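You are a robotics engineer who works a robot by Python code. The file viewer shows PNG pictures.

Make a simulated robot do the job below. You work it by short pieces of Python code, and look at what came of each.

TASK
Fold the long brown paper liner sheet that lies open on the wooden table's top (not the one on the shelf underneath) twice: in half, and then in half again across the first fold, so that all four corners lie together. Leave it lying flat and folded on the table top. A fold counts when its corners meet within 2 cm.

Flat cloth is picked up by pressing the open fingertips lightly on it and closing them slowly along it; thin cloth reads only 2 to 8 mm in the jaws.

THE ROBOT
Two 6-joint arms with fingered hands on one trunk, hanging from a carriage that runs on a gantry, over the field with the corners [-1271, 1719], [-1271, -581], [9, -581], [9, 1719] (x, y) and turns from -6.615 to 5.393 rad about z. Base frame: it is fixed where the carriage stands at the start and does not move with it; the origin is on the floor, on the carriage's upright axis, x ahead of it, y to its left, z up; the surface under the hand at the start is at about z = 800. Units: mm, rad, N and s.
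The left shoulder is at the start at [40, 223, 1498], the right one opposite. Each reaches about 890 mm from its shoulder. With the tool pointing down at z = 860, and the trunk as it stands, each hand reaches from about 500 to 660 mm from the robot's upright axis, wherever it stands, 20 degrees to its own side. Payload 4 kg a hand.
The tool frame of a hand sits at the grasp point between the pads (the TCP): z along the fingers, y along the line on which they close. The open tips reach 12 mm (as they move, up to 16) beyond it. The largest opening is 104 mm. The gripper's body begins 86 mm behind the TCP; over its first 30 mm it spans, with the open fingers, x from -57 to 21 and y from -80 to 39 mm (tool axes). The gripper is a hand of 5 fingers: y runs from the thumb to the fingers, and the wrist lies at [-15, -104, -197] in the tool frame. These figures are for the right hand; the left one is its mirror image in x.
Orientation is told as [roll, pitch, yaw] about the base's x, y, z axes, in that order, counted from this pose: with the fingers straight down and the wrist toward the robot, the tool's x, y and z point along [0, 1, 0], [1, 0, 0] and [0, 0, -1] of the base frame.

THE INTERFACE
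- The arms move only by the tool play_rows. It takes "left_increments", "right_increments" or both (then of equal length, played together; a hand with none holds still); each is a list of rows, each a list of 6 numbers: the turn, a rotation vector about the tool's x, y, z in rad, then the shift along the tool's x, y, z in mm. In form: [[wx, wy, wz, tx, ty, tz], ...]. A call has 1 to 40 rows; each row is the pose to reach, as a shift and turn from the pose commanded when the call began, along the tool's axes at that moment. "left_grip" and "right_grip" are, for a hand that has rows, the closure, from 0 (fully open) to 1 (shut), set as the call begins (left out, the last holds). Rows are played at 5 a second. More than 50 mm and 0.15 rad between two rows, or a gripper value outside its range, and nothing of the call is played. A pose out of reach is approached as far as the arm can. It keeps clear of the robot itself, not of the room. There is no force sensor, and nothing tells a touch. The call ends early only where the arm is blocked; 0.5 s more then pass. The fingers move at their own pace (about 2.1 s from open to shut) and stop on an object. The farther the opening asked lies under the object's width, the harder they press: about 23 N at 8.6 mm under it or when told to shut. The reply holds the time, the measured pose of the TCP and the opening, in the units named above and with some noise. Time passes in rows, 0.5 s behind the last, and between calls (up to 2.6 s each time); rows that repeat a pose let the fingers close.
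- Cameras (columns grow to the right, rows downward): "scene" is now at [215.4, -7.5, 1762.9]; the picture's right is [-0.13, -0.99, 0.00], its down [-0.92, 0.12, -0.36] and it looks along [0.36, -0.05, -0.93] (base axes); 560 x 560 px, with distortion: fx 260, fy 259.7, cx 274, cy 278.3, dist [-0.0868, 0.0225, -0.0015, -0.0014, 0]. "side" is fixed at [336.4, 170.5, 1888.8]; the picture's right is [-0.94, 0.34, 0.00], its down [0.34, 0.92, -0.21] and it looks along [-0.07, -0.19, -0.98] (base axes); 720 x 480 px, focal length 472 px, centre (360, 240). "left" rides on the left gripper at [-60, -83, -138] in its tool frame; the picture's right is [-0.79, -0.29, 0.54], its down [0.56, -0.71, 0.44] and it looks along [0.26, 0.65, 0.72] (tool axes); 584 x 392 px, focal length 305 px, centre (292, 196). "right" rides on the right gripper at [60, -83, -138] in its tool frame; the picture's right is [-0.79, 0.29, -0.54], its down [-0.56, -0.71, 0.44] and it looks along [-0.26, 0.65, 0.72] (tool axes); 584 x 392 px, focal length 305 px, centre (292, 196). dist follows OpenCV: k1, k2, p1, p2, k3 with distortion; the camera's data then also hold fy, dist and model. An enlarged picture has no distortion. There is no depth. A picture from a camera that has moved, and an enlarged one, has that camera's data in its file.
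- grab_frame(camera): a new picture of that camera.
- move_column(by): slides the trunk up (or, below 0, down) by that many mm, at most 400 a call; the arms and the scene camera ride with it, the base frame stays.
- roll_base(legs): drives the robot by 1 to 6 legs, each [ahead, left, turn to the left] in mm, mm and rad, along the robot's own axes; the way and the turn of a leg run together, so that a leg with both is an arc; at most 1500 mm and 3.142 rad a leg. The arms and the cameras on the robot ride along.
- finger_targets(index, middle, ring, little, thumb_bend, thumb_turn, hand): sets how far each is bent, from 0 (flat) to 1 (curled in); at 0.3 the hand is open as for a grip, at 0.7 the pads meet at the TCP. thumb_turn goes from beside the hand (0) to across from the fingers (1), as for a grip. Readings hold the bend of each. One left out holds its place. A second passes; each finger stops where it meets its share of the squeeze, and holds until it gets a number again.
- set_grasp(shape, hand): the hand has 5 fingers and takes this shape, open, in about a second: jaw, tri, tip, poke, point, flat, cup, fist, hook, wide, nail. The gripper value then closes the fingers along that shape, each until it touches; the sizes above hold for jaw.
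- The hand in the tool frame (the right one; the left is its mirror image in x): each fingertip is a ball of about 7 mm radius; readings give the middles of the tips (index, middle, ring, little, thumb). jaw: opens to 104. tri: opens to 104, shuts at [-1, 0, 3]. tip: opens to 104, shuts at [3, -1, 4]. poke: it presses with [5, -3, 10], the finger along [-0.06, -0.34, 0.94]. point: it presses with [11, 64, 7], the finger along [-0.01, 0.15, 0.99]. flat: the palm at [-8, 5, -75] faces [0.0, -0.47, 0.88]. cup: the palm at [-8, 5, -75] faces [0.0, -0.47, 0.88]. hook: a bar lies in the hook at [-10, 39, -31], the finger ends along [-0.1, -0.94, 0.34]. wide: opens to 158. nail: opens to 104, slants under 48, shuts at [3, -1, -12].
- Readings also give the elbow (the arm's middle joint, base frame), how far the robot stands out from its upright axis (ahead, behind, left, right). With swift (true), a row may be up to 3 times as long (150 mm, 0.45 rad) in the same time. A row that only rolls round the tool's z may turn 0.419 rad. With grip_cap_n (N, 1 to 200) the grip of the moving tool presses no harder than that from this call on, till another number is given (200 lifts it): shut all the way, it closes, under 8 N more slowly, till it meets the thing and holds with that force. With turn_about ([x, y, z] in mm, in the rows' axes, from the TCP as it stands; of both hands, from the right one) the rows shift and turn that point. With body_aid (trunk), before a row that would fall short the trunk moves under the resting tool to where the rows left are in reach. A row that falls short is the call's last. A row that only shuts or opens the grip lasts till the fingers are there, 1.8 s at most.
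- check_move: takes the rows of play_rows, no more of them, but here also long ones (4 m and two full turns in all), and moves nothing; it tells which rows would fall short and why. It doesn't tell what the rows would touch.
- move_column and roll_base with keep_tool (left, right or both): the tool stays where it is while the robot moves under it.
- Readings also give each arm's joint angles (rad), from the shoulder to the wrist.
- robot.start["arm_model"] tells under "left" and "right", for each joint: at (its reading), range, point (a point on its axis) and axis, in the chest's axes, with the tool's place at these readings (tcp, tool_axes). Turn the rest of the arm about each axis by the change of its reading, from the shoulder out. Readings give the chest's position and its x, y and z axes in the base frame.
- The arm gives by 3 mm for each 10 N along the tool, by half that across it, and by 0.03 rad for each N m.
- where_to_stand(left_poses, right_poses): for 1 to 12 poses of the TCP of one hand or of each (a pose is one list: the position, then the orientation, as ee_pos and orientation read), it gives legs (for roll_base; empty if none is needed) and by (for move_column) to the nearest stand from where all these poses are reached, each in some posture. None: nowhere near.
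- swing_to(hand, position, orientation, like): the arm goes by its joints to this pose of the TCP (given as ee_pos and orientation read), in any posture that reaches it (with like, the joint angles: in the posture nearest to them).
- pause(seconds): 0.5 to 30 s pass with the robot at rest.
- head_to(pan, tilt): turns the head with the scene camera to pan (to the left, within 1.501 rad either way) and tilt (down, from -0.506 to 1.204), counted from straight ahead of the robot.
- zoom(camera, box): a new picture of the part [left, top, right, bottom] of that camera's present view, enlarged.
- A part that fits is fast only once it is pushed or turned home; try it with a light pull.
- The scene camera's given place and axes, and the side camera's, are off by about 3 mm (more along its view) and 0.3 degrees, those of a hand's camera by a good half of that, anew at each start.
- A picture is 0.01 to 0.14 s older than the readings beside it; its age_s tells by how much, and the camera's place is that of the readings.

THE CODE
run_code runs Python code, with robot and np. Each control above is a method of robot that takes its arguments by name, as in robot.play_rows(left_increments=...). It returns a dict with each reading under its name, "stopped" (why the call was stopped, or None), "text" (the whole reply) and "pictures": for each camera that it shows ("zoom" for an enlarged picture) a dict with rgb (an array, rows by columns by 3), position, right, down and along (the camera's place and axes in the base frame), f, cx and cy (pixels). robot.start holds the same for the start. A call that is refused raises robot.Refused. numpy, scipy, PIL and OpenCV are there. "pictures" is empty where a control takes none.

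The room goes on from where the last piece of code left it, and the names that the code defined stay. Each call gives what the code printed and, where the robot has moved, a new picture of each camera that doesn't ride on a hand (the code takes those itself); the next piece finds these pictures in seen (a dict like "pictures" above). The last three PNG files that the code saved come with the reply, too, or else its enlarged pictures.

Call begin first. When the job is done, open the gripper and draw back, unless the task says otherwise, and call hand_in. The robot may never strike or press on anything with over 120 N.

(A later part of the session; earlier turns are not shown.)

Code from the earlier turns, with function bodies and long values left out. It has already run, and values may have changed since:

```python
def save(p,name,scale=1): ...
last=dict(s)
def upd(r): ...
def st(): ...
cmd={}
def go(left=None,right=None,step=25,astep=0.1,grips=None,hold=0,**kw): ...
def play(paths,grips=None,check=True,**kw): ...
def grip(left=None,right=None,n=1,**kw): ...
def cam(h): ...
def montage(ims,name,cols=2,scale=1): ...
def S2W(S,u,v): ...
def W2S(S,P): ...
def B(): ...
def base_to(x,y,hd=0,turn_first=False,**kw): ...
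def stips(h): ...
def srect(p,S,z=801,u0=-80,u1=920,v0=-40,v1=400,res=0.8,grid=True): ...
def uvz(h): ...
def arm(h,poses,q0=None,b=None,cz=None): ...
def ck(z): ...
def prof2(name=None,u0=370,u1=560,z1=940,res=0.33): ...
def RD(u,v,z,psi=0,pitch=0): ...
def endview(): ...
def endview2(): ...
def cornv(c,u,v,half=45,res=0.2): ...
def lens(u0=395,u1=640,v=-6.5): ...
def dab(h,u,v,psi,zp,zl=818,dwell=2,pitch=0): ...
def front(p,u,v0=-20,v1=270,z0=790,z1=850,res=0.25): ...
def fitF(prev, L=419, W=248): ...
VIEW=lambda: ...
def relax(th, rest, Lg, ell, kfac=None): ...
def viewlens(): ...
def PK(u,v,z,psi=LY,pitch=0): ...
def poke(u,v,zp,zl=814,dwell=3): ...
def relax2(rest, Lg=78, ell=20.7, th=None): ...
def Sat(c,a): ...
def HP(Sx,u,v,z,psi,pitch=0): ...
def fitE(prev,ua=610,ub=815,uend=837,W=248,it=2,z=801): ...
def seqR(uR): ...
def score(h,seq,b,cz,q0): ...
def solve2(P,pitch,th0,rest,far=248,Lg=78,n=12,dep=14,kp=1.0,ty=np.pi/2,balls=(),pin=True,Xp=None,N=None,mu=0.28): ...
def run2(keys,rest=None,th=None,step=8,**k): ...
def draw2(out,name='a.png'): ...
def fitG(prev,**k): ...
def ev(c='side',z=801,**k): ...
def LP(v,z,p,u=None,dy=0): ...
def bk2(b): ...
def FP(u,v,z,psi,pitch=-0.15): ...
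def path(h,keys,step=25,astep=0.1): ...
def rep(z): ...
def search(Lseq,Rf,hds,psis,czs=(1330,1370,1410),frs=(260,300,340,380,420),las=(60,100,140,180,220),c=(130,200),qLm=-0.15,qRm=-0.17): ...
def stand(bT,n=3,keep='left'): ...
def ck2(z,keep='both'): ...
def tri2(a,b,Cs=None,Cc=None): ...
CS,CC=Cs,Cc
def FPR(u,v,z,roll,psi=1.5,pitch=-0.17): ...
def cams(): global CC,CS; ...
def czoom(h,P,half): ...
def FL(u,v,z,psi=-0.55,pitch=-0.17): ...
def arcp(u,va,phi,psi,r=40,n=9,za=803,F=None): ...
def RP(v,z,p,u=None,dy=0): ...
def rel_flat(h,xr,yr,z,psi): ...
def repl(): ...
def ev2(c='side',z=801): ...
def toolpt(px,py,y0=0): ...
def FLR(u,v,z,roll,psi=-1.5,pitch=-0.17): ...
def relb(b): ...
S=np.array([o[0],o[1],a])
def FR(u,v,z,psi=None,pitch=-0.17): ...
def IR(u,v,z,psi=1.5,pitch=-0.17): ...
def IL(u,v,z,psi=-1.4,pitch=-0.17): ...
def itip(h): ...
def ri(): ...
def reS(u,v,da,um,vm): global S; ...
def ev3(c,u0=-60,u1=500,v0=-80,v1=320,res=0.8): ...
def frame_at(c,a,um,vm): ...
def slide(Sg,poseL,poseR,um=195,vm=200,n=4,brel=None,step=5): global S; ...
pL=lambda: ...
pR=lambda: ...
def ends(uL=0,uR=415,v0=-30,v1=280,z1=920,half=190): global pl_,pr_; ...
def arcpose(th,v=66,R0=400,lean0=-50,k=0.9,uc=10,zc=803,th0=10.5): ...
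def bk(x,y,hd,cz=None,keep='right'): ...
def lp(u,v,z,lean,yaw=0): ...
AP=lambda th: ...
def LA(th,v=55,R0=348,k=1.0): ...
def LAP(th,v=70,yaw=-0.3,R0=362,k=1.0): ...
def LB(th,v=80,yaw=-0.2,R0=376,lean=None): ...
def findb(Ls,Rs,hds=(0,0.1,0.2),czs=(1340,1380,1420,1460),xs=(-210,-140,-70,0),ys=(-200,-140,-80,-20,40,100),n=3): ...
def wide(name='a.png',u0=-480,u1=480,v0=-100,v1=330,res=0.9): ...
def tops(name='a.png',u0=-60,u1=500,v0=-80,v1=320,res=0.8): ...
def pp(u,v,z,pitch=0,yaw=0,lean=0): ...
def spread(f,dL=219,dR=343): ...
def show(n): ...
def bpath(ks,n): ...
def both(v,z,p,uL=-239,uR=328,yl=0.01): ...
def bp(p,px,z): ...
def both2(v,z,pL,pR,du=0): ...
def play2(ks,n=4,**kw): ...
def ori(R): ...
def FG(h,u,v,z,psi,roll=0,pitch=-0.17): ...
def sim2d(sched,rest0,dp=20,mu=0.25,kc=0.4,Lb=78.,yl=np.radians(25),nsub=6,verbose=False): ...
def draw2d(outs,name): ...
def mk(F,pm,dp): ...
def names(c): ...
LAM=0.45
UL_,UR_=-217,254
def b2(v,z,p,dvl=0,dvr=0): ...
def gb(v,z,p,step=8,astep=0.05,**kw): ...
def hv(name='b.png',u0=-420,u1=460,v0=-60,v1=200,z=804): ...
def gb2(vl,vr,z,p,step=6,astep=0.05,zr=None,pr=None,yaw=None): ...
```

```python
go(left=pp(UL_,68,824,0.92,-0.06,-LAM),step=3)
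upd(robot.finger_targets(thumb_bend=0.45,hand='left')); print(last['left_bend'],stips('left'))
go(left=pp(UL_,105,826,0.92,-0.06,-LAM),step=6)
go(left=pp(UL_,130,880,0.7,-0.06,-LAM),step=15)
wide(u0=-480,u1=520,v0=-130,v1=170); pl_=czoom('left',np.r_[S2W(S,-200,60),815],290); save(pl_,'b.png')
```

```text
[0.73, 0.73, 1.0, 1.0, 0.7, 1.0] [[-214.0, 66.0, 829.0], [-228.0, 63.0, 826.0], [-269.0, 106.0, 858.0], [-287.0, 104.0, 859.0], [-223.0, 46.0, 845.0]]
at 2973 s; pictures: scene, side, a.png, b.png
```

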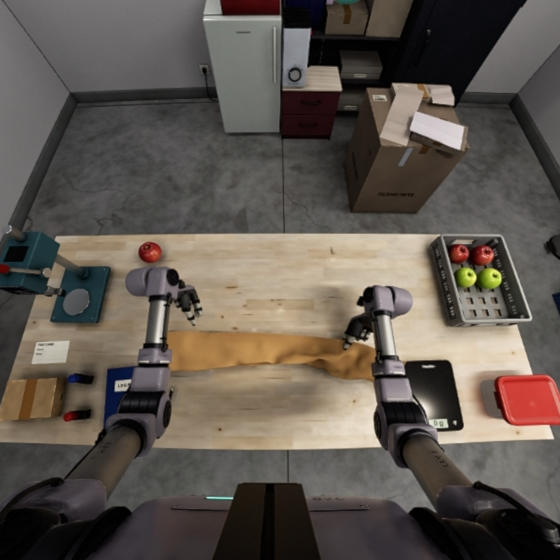

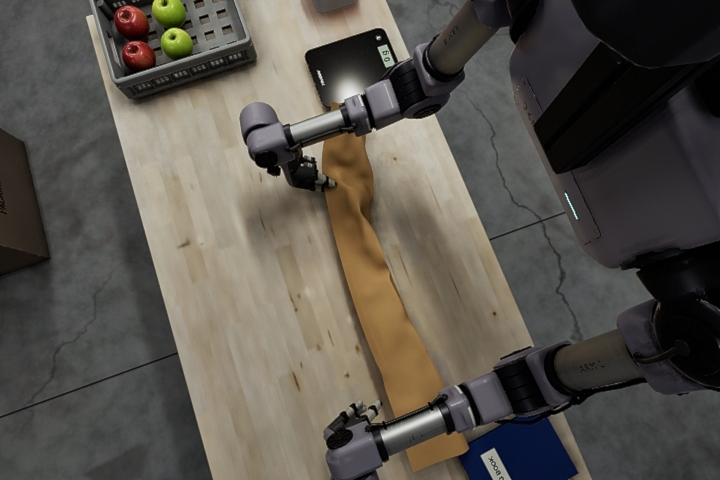

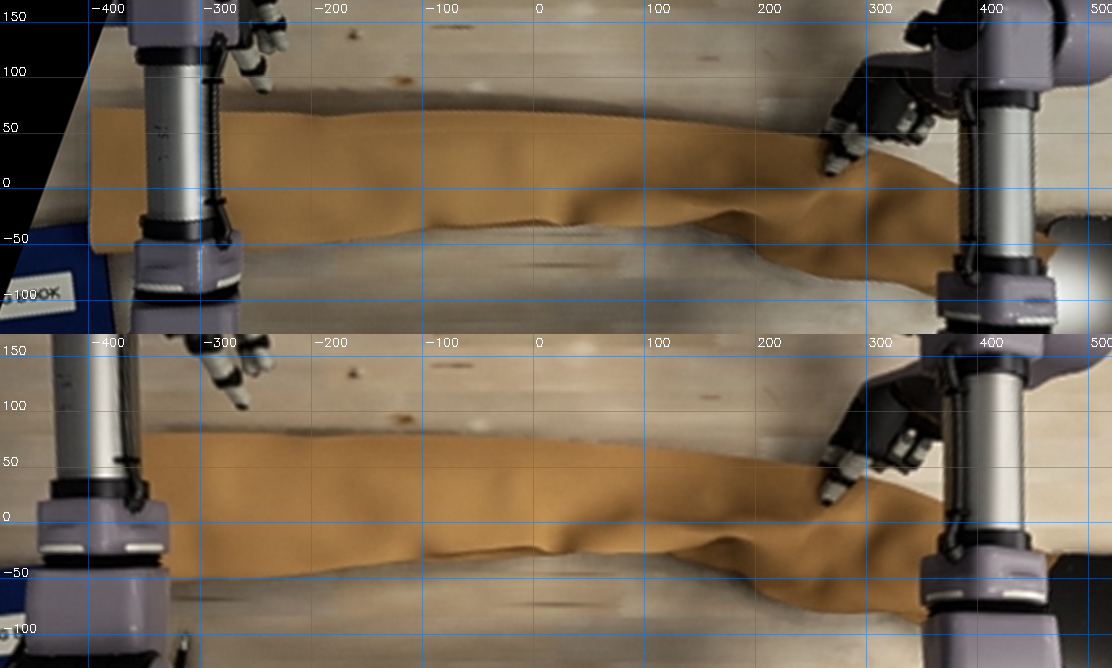

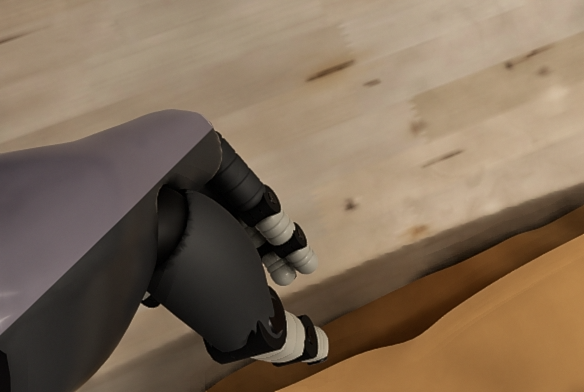

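```python
go(left=pp(-230,120,930,0.2,-0.3,-0.2),step=20)
T=FL(-200,90,960,-1.2); go(left=(cmd['left'][0],T[1]),step=20)
upd(robot.set_grasp(shape='flat',hand='left')); 
play({'left':[cmd['left']]},{'left':0.4},grip_cap_n=200)
go(left=T,step=25); st()
montage([czoom('left',np.r_[S2W(S,50,20),830],290)],'b.png'); wide(u0=-480,u1=520,v0=-130,v1=170)
```

```text
left [295.8, 359.7, 925.4] [0.005, -0.17, -1.201] w 0.0 q [-0.337, 0.719, 0.0, 1.927, 1.407, -1.091, -1.171]
right [280.7, -185.8, 849.9] [0.447, 1.107, -0.065] w 0.0 q [0.148, 0.129, 0.0, 1.309, 0.506, -1.838, 0.412]
base [-38.0, 51.5, -0.004] chest [-35.7, 50.4, 1440.8] t 2985.0
at 2986 s; pictures: scene, side, b.png, a.png
```

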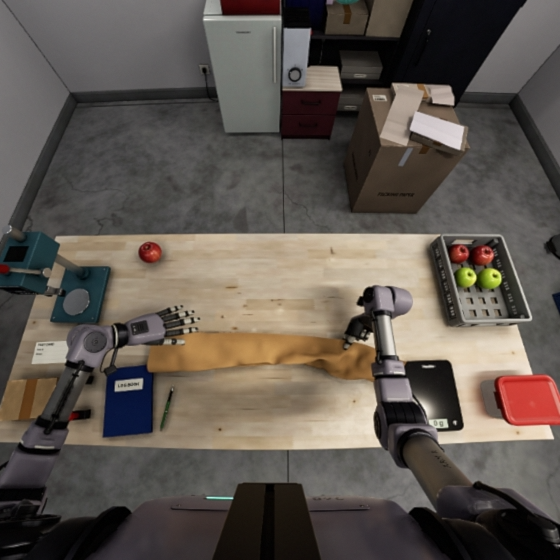

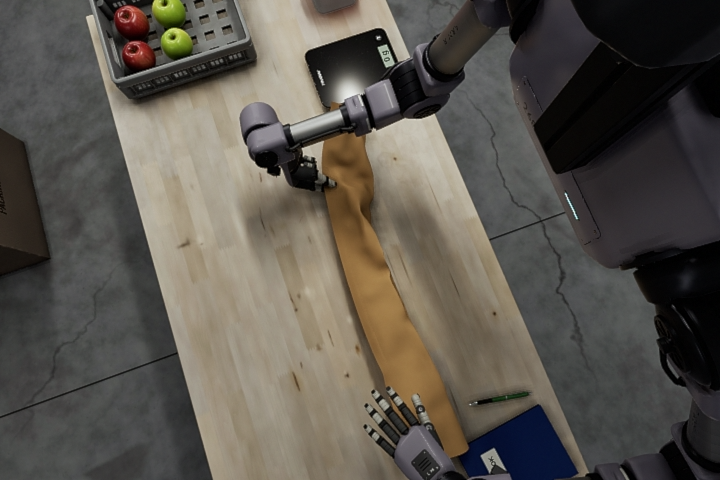

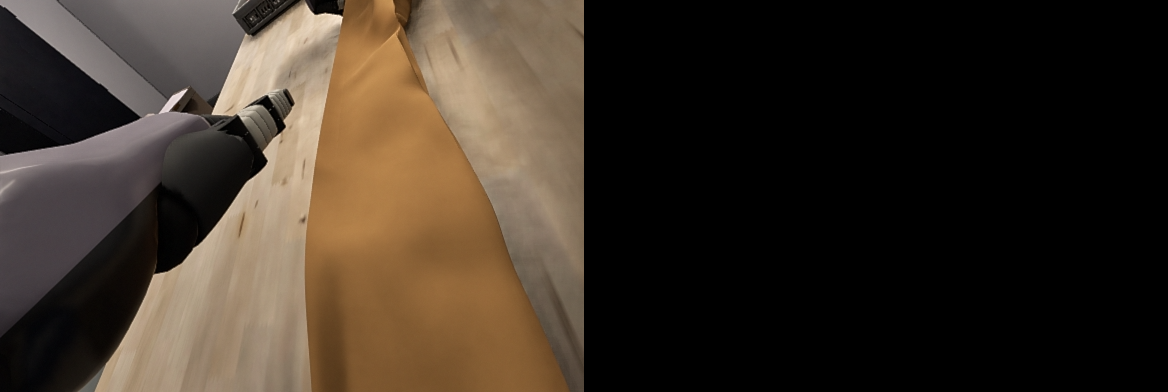

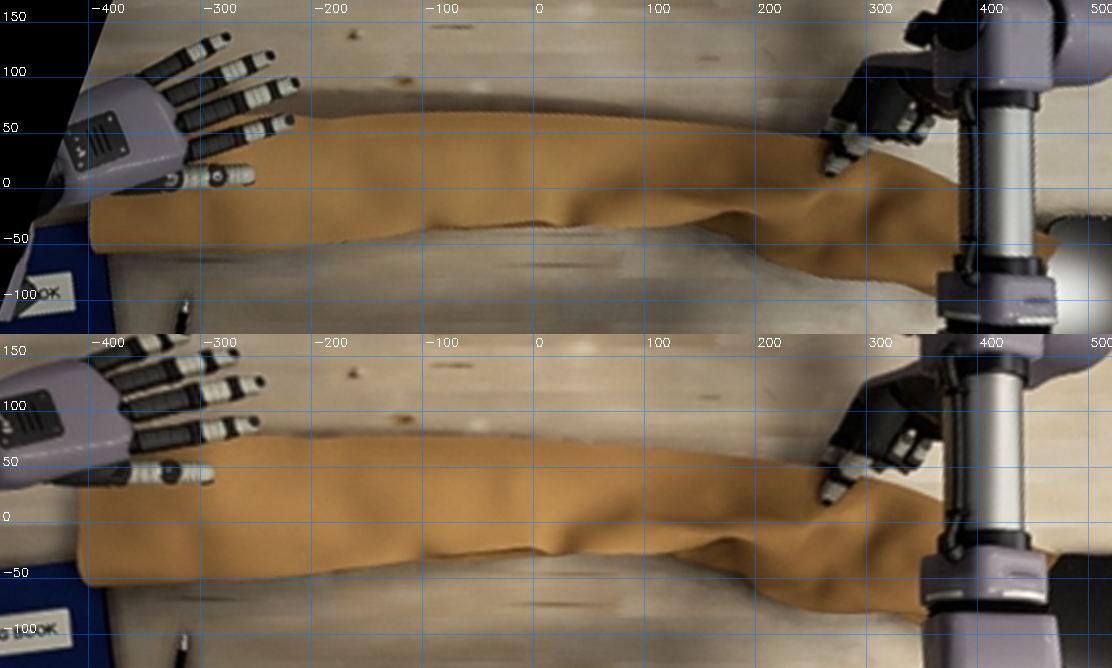

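```python
montage([srect(pl_,S,z=z,u0=-300,u1=100,v0=-20,v1=140,res=0.5) for z in (804,850)],'b.png',cols=1)
cams(); print(CS,CC)
for a,b_ in (((-250,68),(-250,79)),((-100,70),(-100,80)),((0,68),(0,77)),((100,62),(100,69))):
    for h in (30,45,60):
        print(a,h,np.round(a[1]+(CS[1]-a[1])*h/(CS[2]-801)),np.round(b_[1]+(CC[1]-b_[1])*h/(CC[2]-801)),end=' | ')
    print()
```

```text
[-100.5   84.4 1888.8] [  20.2  -72.5 1706. ]
(-250, 68) 30 68.0 74.0 | (-250, 68) 45 69.0 71.0 | (-250, 68) 60 69.0 69.0 | 
(-100, 70) 30 70.0 75.0 | (-100, 70) 45 71.0 72.0 | (-100, 70) 60 71.0 70.0 | 
(0, 68) 30 68.0 72.0 | (0, 68) 45 69.0 70.0 | (0, 68) 60 69.0 67.0 | 
(100, 62) 30 63.0 64.0 | (100, 62) 45 63.0 62.0 | (100, 62) 60 63.0 60.0 |
at 2986 s; pictures: b.png
```

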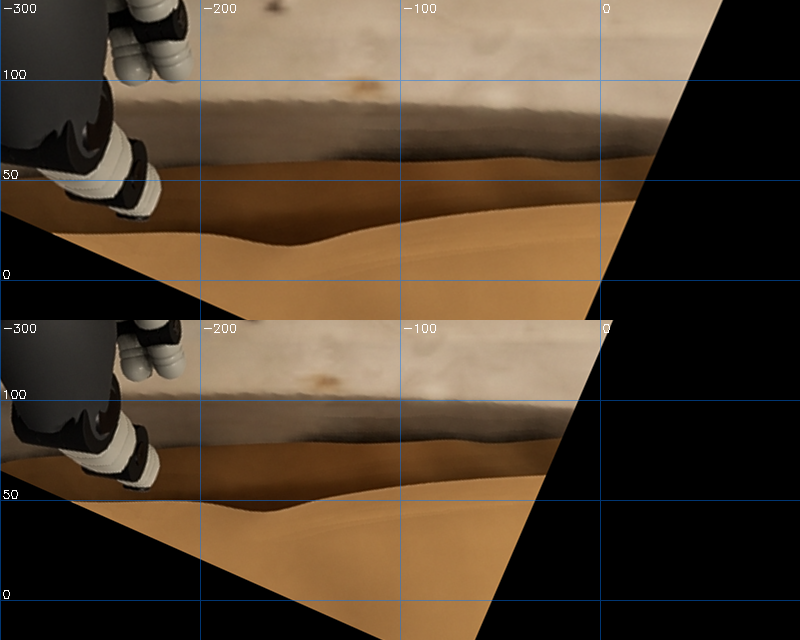

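```python
go(left=FL(-335,110,930,-1.25),step=25); print(last['left_joint angles'],uvz('left'))
pl_=czoom('left',np.r_[S2W(S,-395,10),830],200); print(np.round(W2S(S,pl_['position'])),pl_['position'][2])
montage([pl_,front(pl_,-393,-80,110,790,910,0.3)],'b.png',cols=2)
```

```text
[-0.093, 0.831, 0.0, 1.379, 1.698, -1.283, -1.614] [-426.4   69.5  894.9]
[-508.  -24.] 1020.0
at 2988 s; pictures: scene, side, b.png
```

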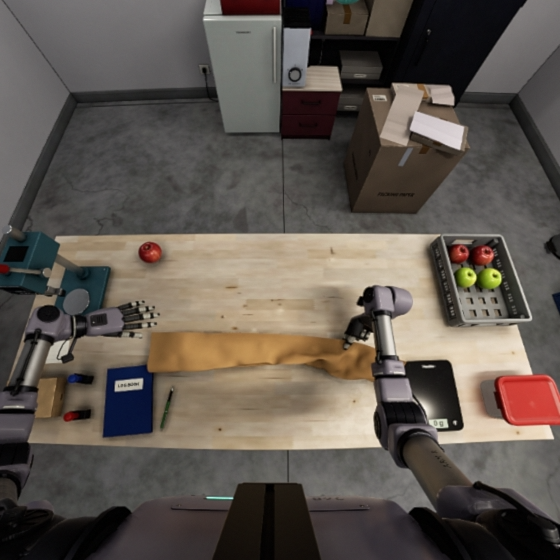

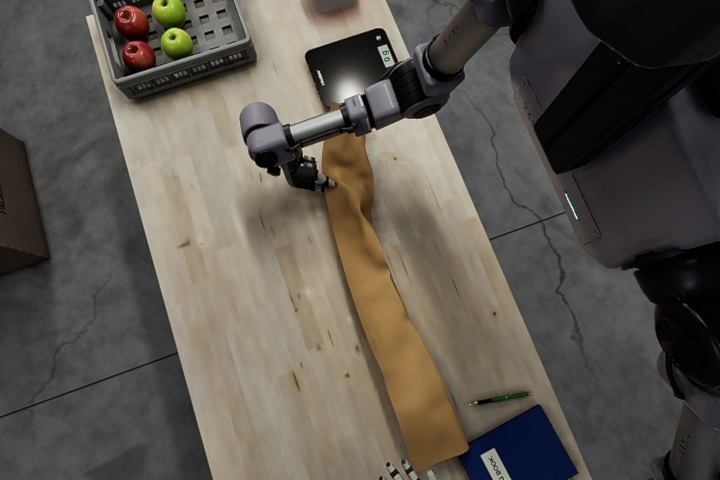

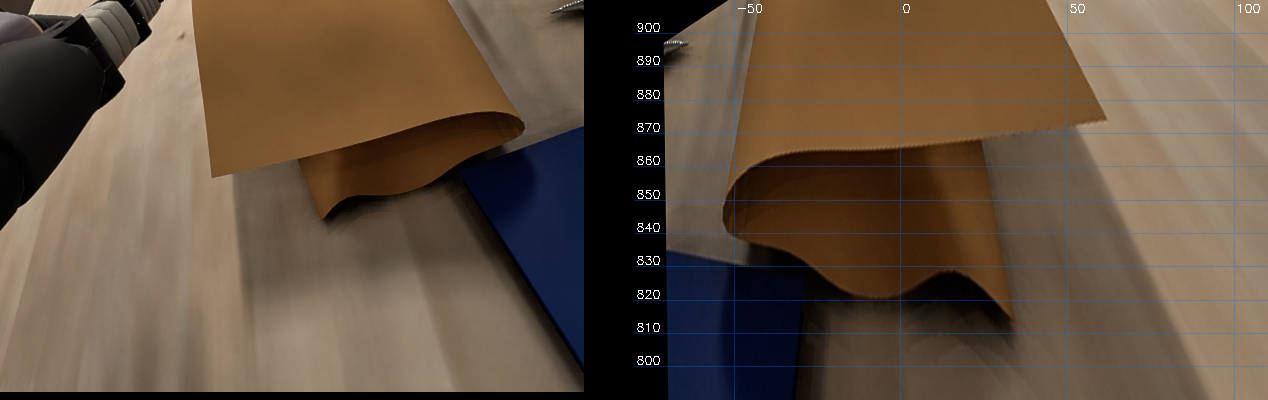

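```python
go(left=FL(-150,150,940,-1.6),step=25)
Ls=[FL(-110,140,830,-2.1),FL(-110,40,799,-2.1),FL(-120,115,799,-2.1)]
print(np.round(arm('left',Ls),2))
print(np.round(arm('right',[pp(244,100,850,1.0,0,LAM)]),2))
```

```text
[[ 0.15  0.08  0.21  0.77  0.08  0.    0.25  0.67 -1.58 -2.38]
 [ 0.    0.11 -0.02  0.74  0.09  0.    0.02  0.72 -1.39 -2.55]
 [ 0.14  0.   -0.02  0.82  0.09  0.    0.02  0.67 -1.43 -2.51]]
[[ 0.    0.29  0.28  0.34  0.08  0.    1.08  0.42 -1.73  0.3 ]]
at 2990 s; pictures: scene, side
```

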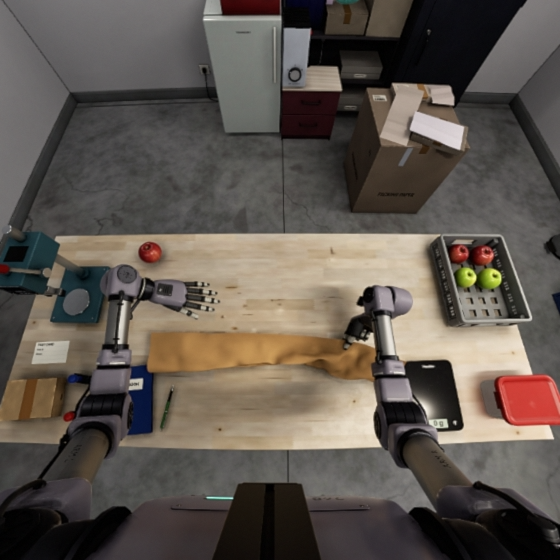

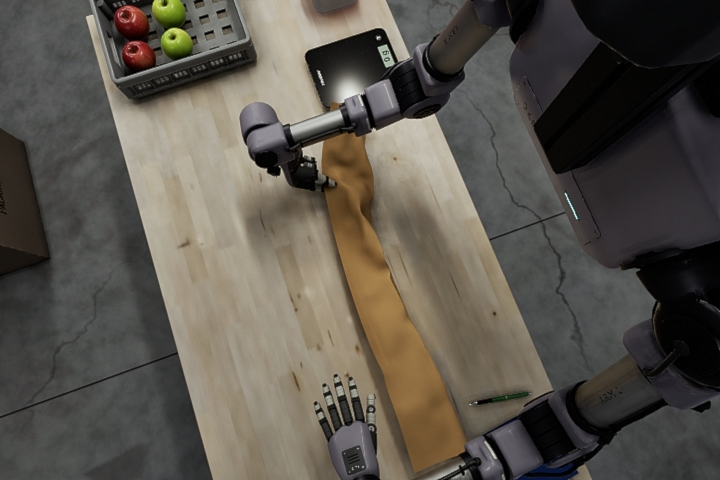

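```python
for psi in (-1.8,-2.0):
    Ls=[FL(-110,125,830,psi),FL(-110,40,799,psi),FL(-120,105,799,psi)]
    Rs=[pp(254,30,855,0.9,-0.06,LAM),pp(244,95,855,0.9,0,LAM)]
    try: findb(Ls,Rs,hds=(-0.3,-0.15,0),czs=(1370,1400),xs=(-60,-30,0),ys=(0,50,100,150),n=3)
    except Exception as e: print(e)
```

```text
(0.17, 0, 1400, 0, 100, [0.0, 0.33, 0.31, 0.09, 1.23, 1056.71, -1.64], [0.0, 0.39, 0.17, 0.24, 1.54, 1069.78, -1.77])
(0.15, -0.15, 1400, -30, 150, [0.0, 0.35, 0.4, 0.12, 1.28, 1056.99, -1.54], [0.0, 0.31, 0.15, 0.14, 1.15, 1075.2, -1.81])
(0.15, 0, 1400, 0, 50, [0.0, 0.3, 0.3, 0.2, 1.17, 1063.5, -1.64], [0.0, 0.4, 0.15, 0.11, 1.58, 1059.34, -1.83])
(0.14, -0.15, 1400, 0, 150, [0.0, 0.33, 0.27, 0.08, 1.22, 1056.07, -1.67], [0.0, 0.36, 0.14, 0.16, 1.3, 1071.31, -1.85])
(0.12, -0.15, 1400, -30, 150, [0.0, 0.27, 0.29, 0.08, 1.07, 1059.38, -1.65], [0.0, 0.31, 0.15, 0.14, 1.15, 1075.2, -1.81])
(0.11, -0.15, 1400, 0, 100, [0.0, 0.31, 0.26, 0.2, 1.2, 1061.54, -1.68], [0.0, 0.4, 0.11, 0.06, 1.37, 1061.05, -1.87])
at 2990 s; pictures: none, as the robot has not moved
```

```python
go(right=pp(254,30,855,0.9,-0.06,LAM),step=4,astep=0.04)
ck2(1402,'both')
bk(-22,95,-0.06,None,'both')
go(left=FL(-110,150,880,-1.95),step=20)
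go(left=FL(-110,140,822,-1.95),step=15)
go(left=FL(-108,42,820,-1.95),step=10)
st(); print(stips('left')); wide(u0=-480,u1=520,v0=-130,v1=170); save(czoom('left',np.r_[S2W(S,-60,30),820],290),'b.png')
```

```text
col None 1402.5 [-251.2  143.2  905.8] [255.1  29.3 855.3]
[-22.5, 99.0, -0.053] None [255.2  29.4 856.9] [-250.2  142.7  907.1]
left [322.3, 276.2, 785.0] [-0.003, -0.169, -1.946] w 0.0 q [0.058, 0.129, 0.0, 1.421, 0.902, -1.751, -1.871]
right [281.5, -185.1, 856.9] [0.449, 0.901, -0.061] w 0.0 q [0.009, 0.239, 0.0, 1.653, 0.611, -1.84, 0.408]
base [-22.5, 99.0, -0.053] chest [-21.7, 96.9, 1402.4] t 3007.8
[[-131.0, 24.0, 820.0], [-109.0, 43.0, 821.0], [-108.0, 69.0, 825.0], [-122.0, 101.0, 833.0], [-176.0, 14.0, 842.0]]
at 3008 s; pictures: scene, side, a.png, b.png
```

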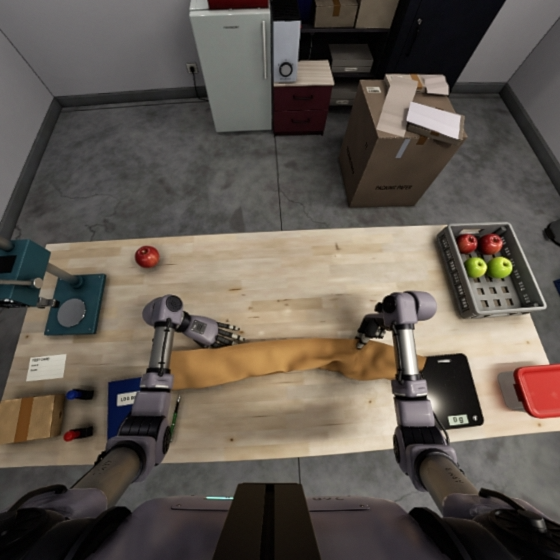

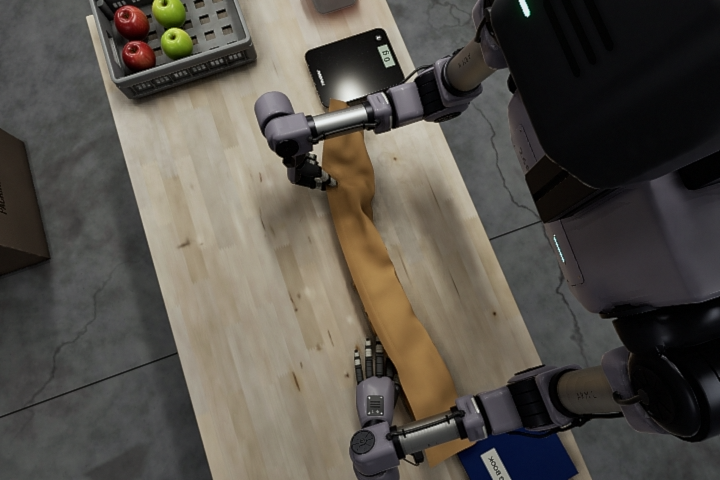

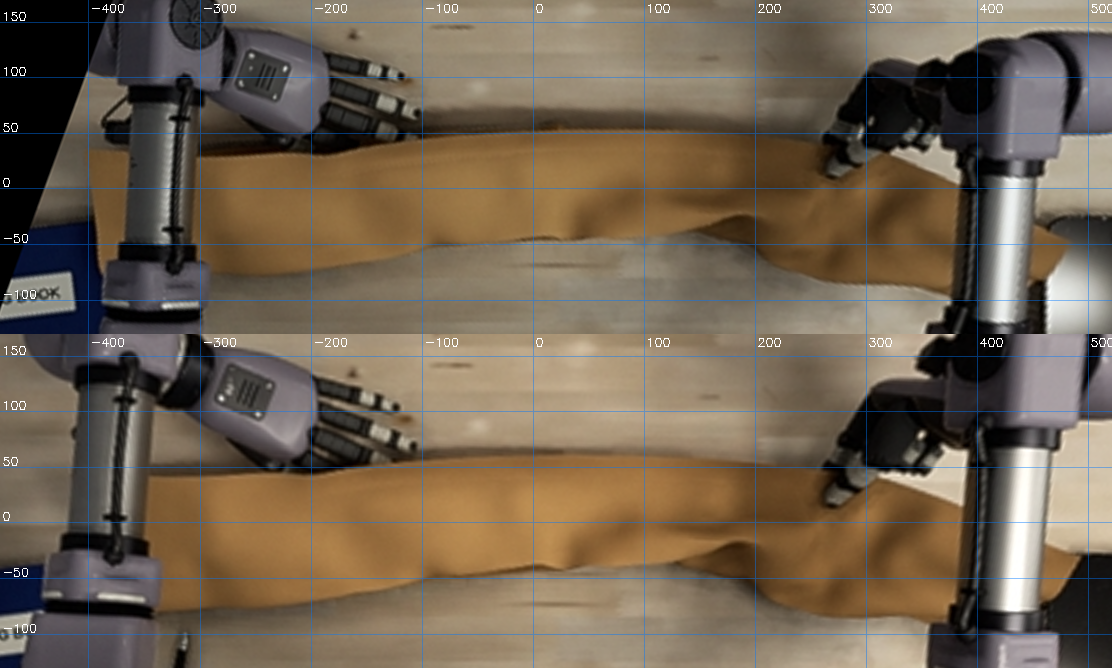

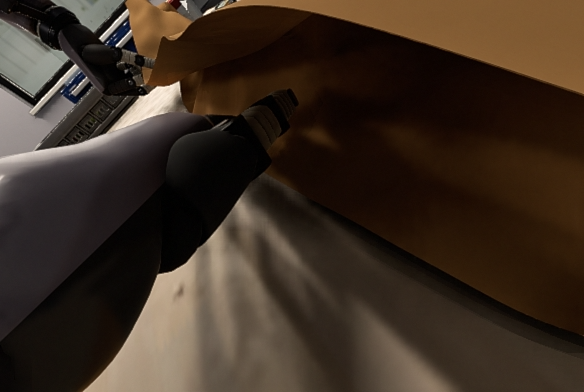

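```python
go(left=FG('left',-108,38,803,-1.95,0.17),step=5,hold=1); print(stips('left'))
go(left=FG('left',-116,120,803,-1.95,0.17),right=pp(246,98,855,0.9,-0.03,LAM),step=7); print(stips('left'))
st(); wide(u0=-480,u1=520,v0=-80,v1=220)
```

```text
[[-128.0, 17.0, 808.0], [-108.0, 37.0, 808.0], [-108.0, 64.0, 813.0], [-123.0, 94.0, 825.0], [-178.0, 7.0, 816.0]]
[[-136.0, 99.0, 806.0], [-117.0, 119.0, 807.0], [-115.0, 145.0, 814.0], [-130.0, 175.0, 825.0], [-185.0, 88.0, 817.0]]
left [405.1, 280.6, 767.5] [0.17, -0.182, -1.982] w 96.1 q [0.286, 0.15, 0.0, 1.058, 0.958, -1.602, -2.126]
right [349.9, -176.7, 854.2] [0.45, 0.904, -0.034] w 0.0 q [0.237, 0.159, 0.0, 1.375, 0.508, -1.827, 0.319]
base [-22.5, 99.0, -0.053] chest [-21.7, 96.8, 1402.4] t 3013.2
at 3014 s; pictures: scene, side, a.png
```

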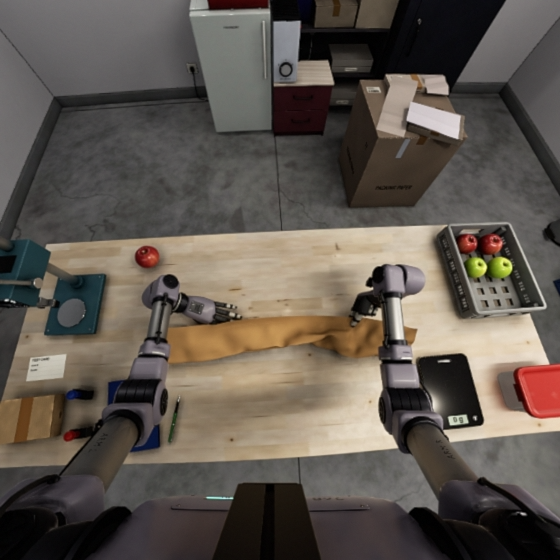

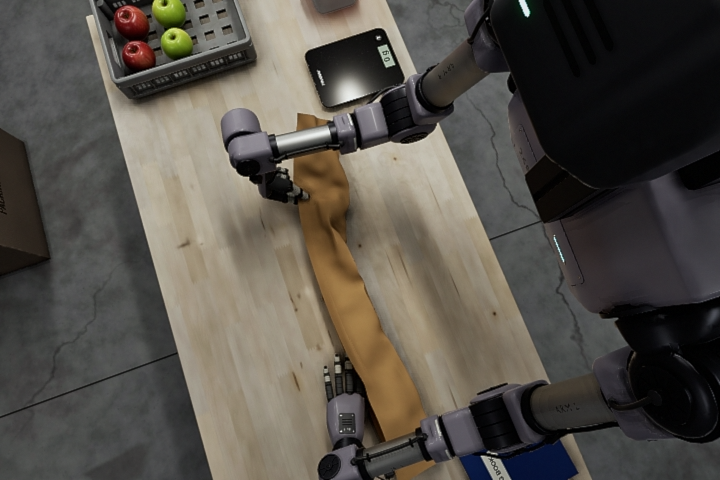

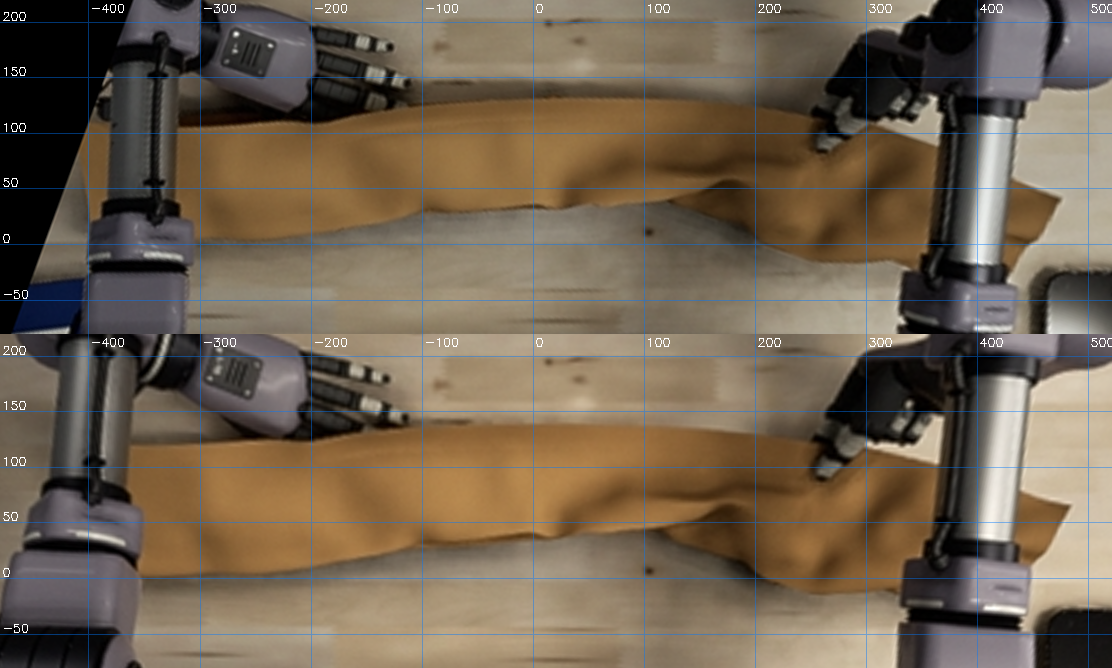

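```python
pl_=cam('left'); pr_=cam('right')
def bright(p,g=0.6):
    q=dict(p); q['rgb']=(255*(p['rgb']/255.)**g).astype(np.uint8); return q
pz=czoom('left',np.r_[S2W(S,100,80),820],150)
montage([bright(pl_),bright(pz),bright(pr_)],'b.png',cols=2)
```

```text
at 3014 s; pictures: b.png
```

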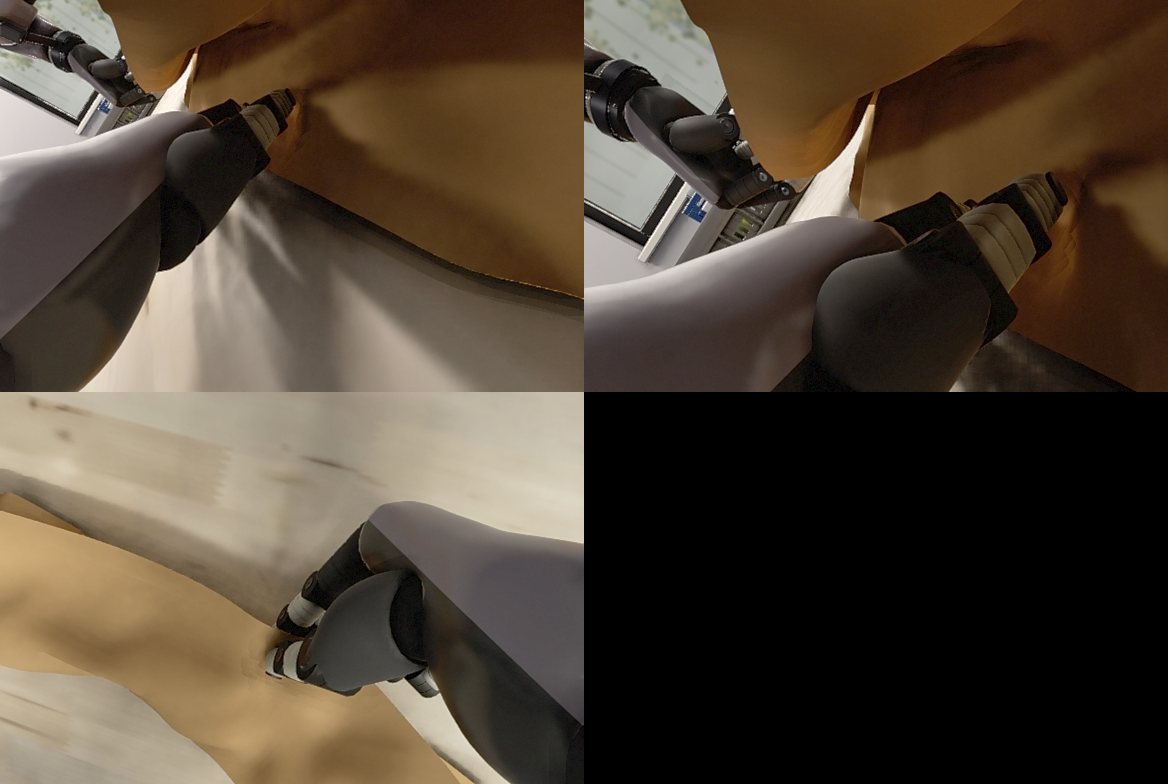

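```python
go(left=FG('left',-116,120,822,-1.95,0.1),step=6)
go(left=FL(-116,175,835,-1.8),step=12)
go(left=FL(-60,200,930,-1.7),step=25)
Ls=[FL(190,190,830,-1.95),FL(190,100,799,-1.95),FL(190,170,799,-1.95),FL(190,50,799,-2.05)]
Rs=[pp(246,98,855,0.9,-0.03,LAM),pp(246,60,895,0.4,0,LAM),pp(246,0,900,-0.3,0,LAM)]
b=findb(Ls,Rs,hds=(-0.45,-0.3,-0.15,0),czs=(1400,1430),xs=(-60,-30,0),ys=(-100,-50,0,50,100),n=5)
wide(u0=-480,u1=520,v0=-80,v1=220)
```

```text
(-0.09, -0.45, 1430, 0, 100, [0.0, 0.18, 0.2, -0.2, 0.78, 1097.0, -1.23], [0.0, 0.21, 0.19, -0.21, 0.76, 1086.79, -0.96])
(-0.09, -0.3, 1400, -30, 50, [0.0, 0.14, 0.19, -0.21, 0.67, 1072.54, -1.32], [0.0, 0.32, 0.19, -0.21, 1.06, 1059.55, -0.91])
(-0.1, -0.3, 1430, 0, 50, [0.0, 0.12, 0.18, -0.22, 0.63, 1100.03, -1.26], [0.0, 0.31, 0.21, -0.19, 1.09, 1090.2, -0.81])
(-0.12, -0.3, 1400, 0, 50, [0.0, 0.24, 0.16, -0.24, 0.91, 1068.96, -1.39], [0.0, 0.32, 0.18, -0.2, 1.22, 1061.03, -0.86])
(-0.14, -0.15, 1400, 0, 0, [0.0, 0.17, 0.14, -0.26, 0.75, 1072.77, -1.42], [0.0, 0.31, 0.15, -0.21, 1.42, 1061.93, -0.75])
at 3023 s; pictures: scene, side, a.png
```

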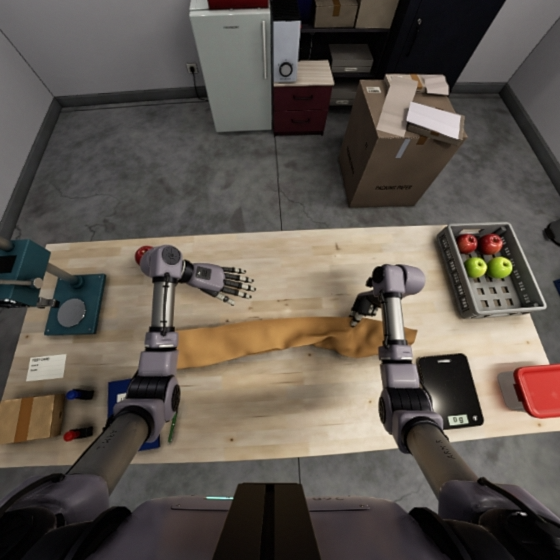

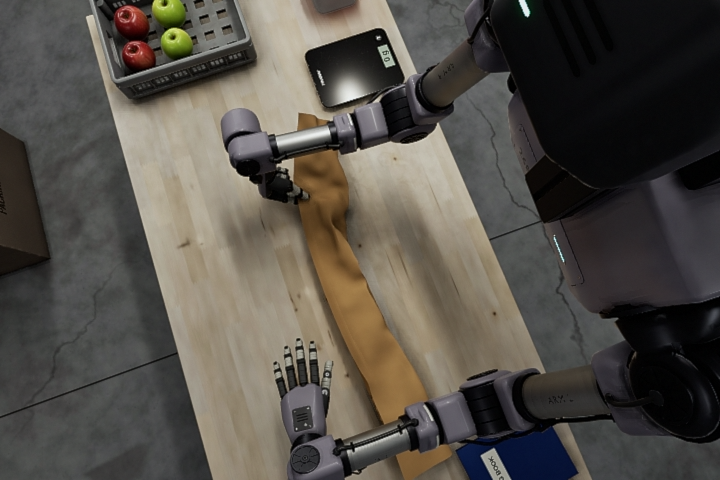

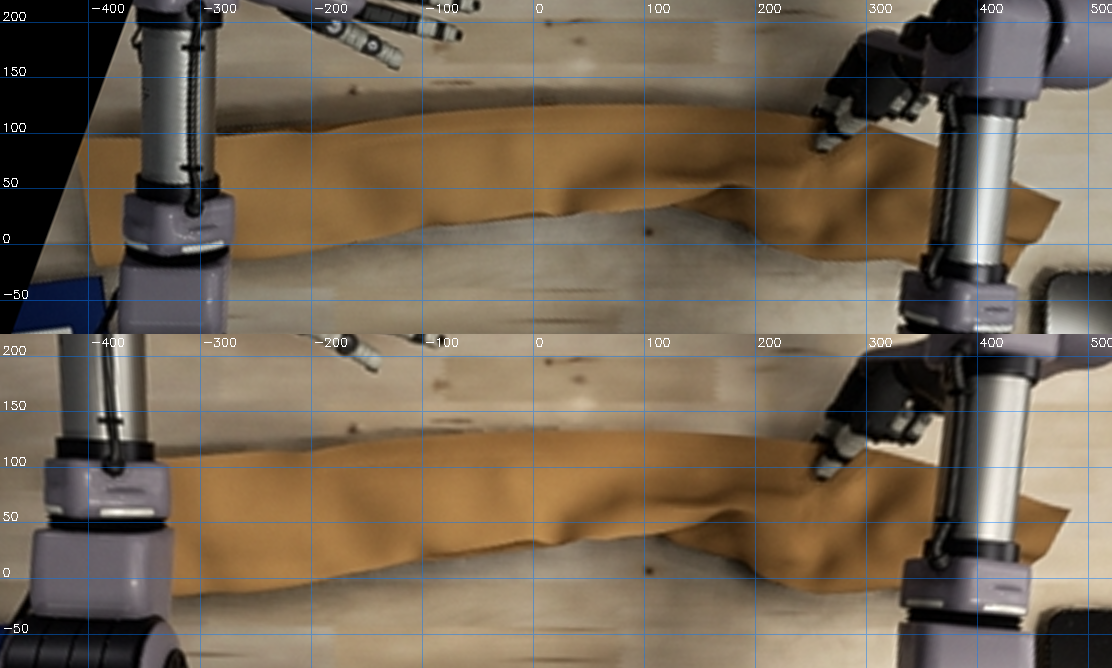

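```python
Ls=[FL(185,160,830,-1.85),FL(185,80,799,-1.85),FL(185,140,799,-1.85),FL(225,20,799,-1.6)]
Rs=[pp(246,98,855,0.9,-0.03,LAM),pp(246,80,890,0.75,0,LAM),pp(246,110,815,0.85,0,LAM)]
b=findb(Ls,Rs,hds=(-0.3,-0.15,0,0.15),czs=(1380,1410),xs=(-90,-60,-30,0),ys=(-100,-60,-20,20,60),n=5)
```

```text
(-0.19, 0, 1410, -30, -60, [0.0, 0.14, 0.09, -0.31, 0.66, 1078.82, -1.4], [0.0, 0.39, 0.19, -0.2, 1.25, 1075.4, -1.62])
(-0.21, 0, 1380, -60, -60, [0.0, 0.13, 0.08, -0.33, 0.65, 1052.48, -1.45], [0.0, 0.38, 0.12, -0.2, 1.24, 1051.47, -1.68])
(-0.21, 0.15, 1410, 0, -100, [0.0, 0.13, 0.07, -0.33, 0.62, 1081.33, -1.45], [0.0, 0.38, 0.21, -0.19, 1.5, 1068.55, -1.63])
(-0.23, 0, 1380, -30, -60, [0.0, 0.24, 0.05, -0.35, 0.92, 1049.77, -1.51], [0.0, 0.4, 0.09, -0.22, 1.37, 1047.21, -1.72])
(-0.23, 0.15, 1380, -30, -100, [0.0, 0.12, 0.05, -0.35, 0.61, 1055.76, -1.49], [0.0, 0.37, 0.12, -0.18, 1.51, 1040.35, -1.71])
at 3023 s; pictures: none, as the robot has not moved
```

```python
go(right=pp(246,90,880,0.8,-0.1,LAM),step=5)
grip(right=0.6,n=4)
go(right=pp(250,135,900,0.8,-0.1,LAM),step=8)
go(right=pp(300,170,960,0.5,-0.1,LAM),step=20)
wide(u0=-480,u1=520,v0=-120,v1=220); save(czoom('right',np.r_[S2W(S,300,50),830],290),'b.png')
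```

```text
at 3033 s; pictures: scene, side, a.png, b.png
```

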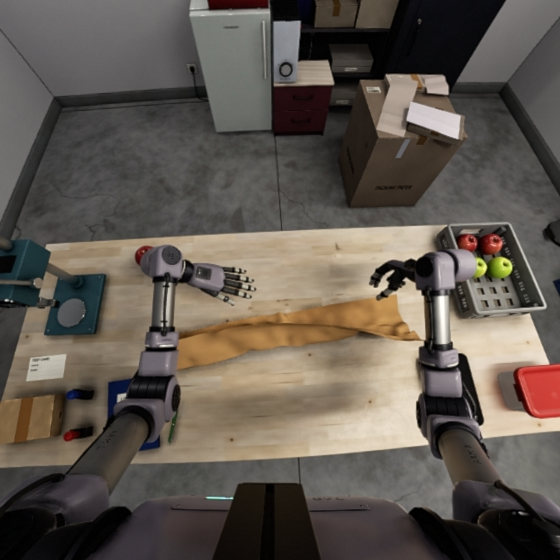

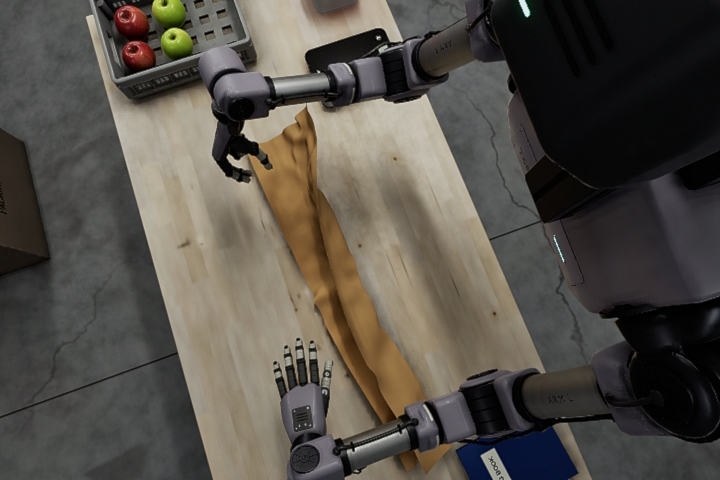

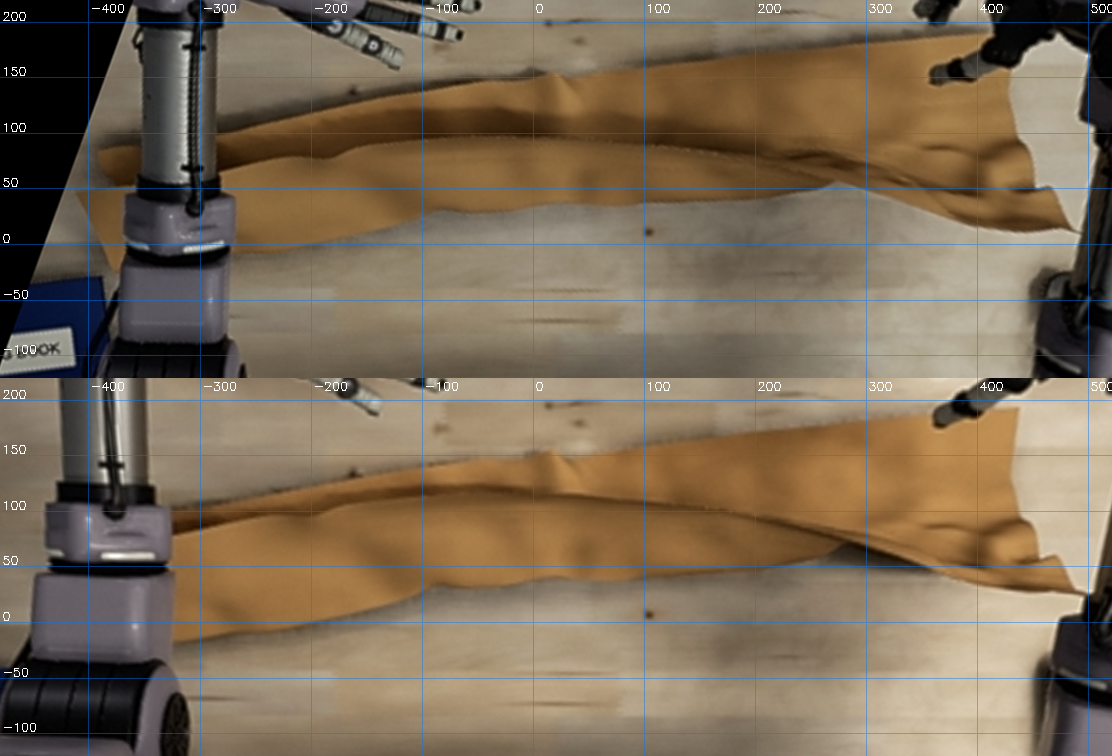

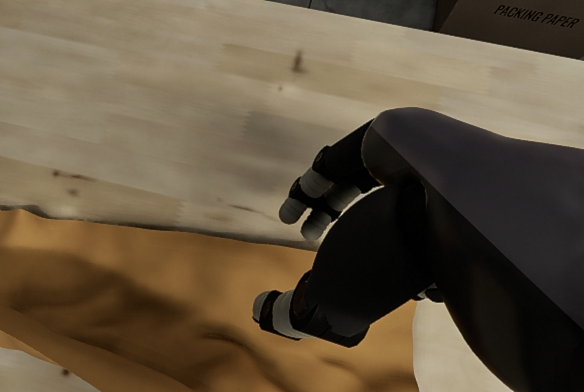

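```python
go(left=FL(-180,230,990,-1.5),step=25)
T=pp(200,165,890,1.0,0,LAM); print(np.round(arm('right',[T]),2))
go(right=T,step=20)
pr_=cam('right'); montage([bright(pr_,0.7),bright(czoom('right',np.r_[S2W(S,60,50),820],150),0.7)],'b.png'); tops(u0=-200,u1=480,v0=-40,v1=240,res=0.97)
```

```text
[[ 0.    0.29  0.11  0.51  0.04  0.    1.07  0.38 -1.89  0.33]]
at 3037 s; pictures: scene, side, b.png, a.png
```

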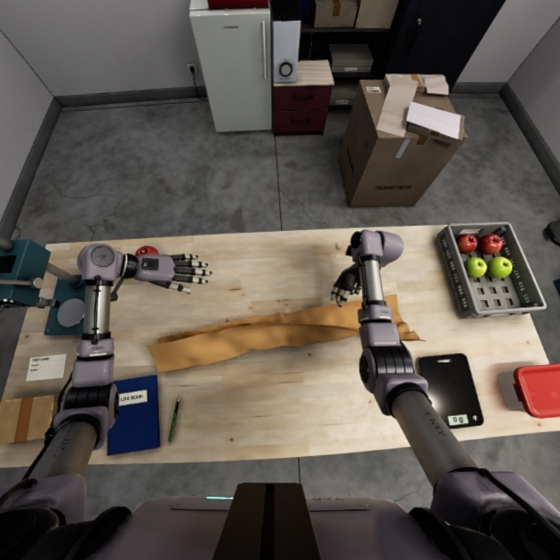

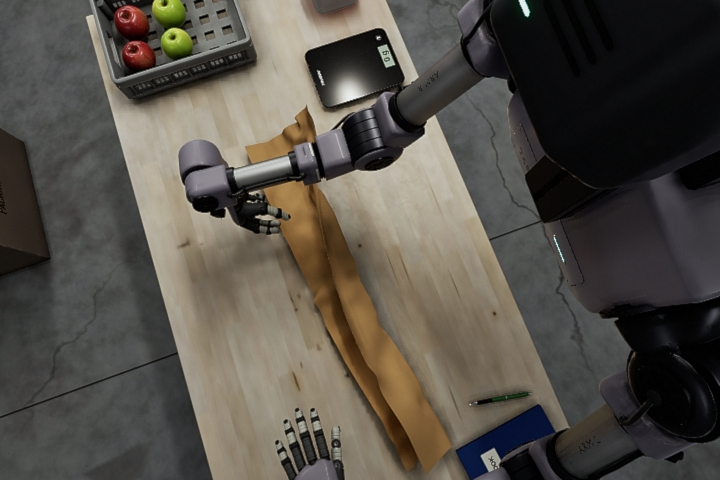

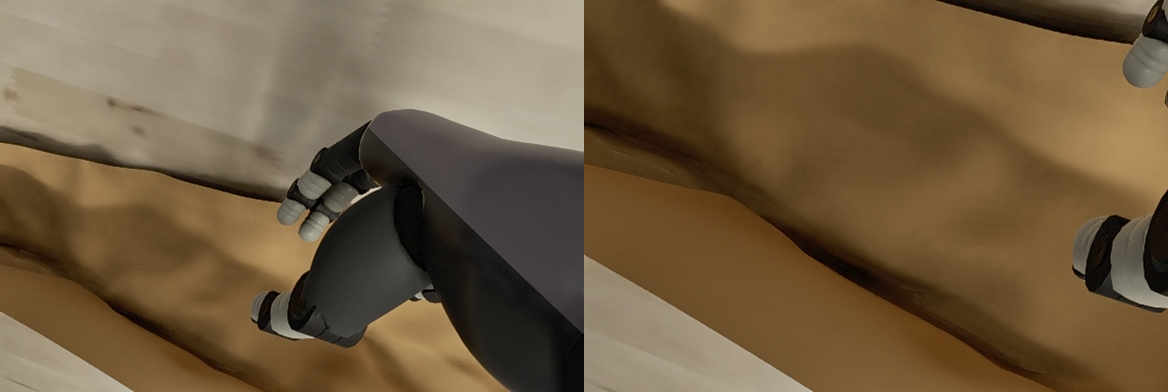

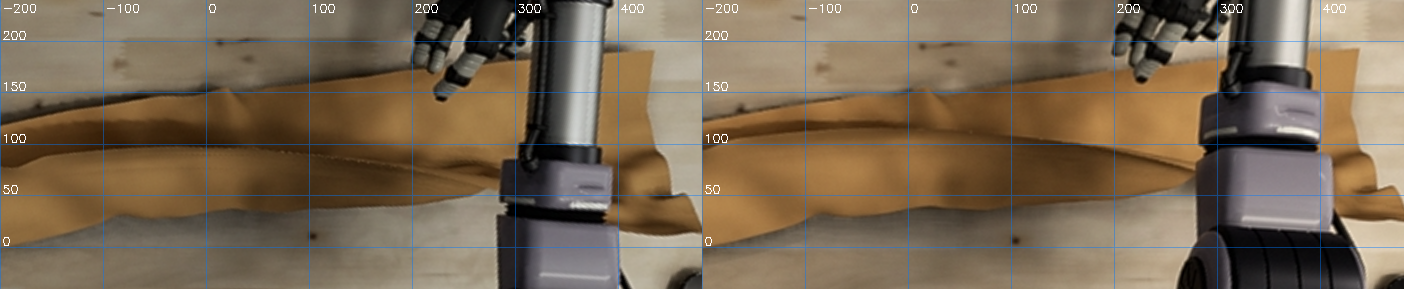

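```python
go(right=pp(330,215,980,0.4,0,0.6),step=25)
go(left=FL(-100,200,990,-1.5),step=25)
base_to(-40,-40,-0.1); print(B())
cams(); tops(u0=200,u1=560,v0=-40,v1=240,res=0.52); print(CS,CC)
```

```text
[-41.3, -43.2, -0.104]
[-100.5   84.4 1888.8] [ 136.5  -76.8 1667.6]
at 3043 s; pictures: scene, side, a.png
```

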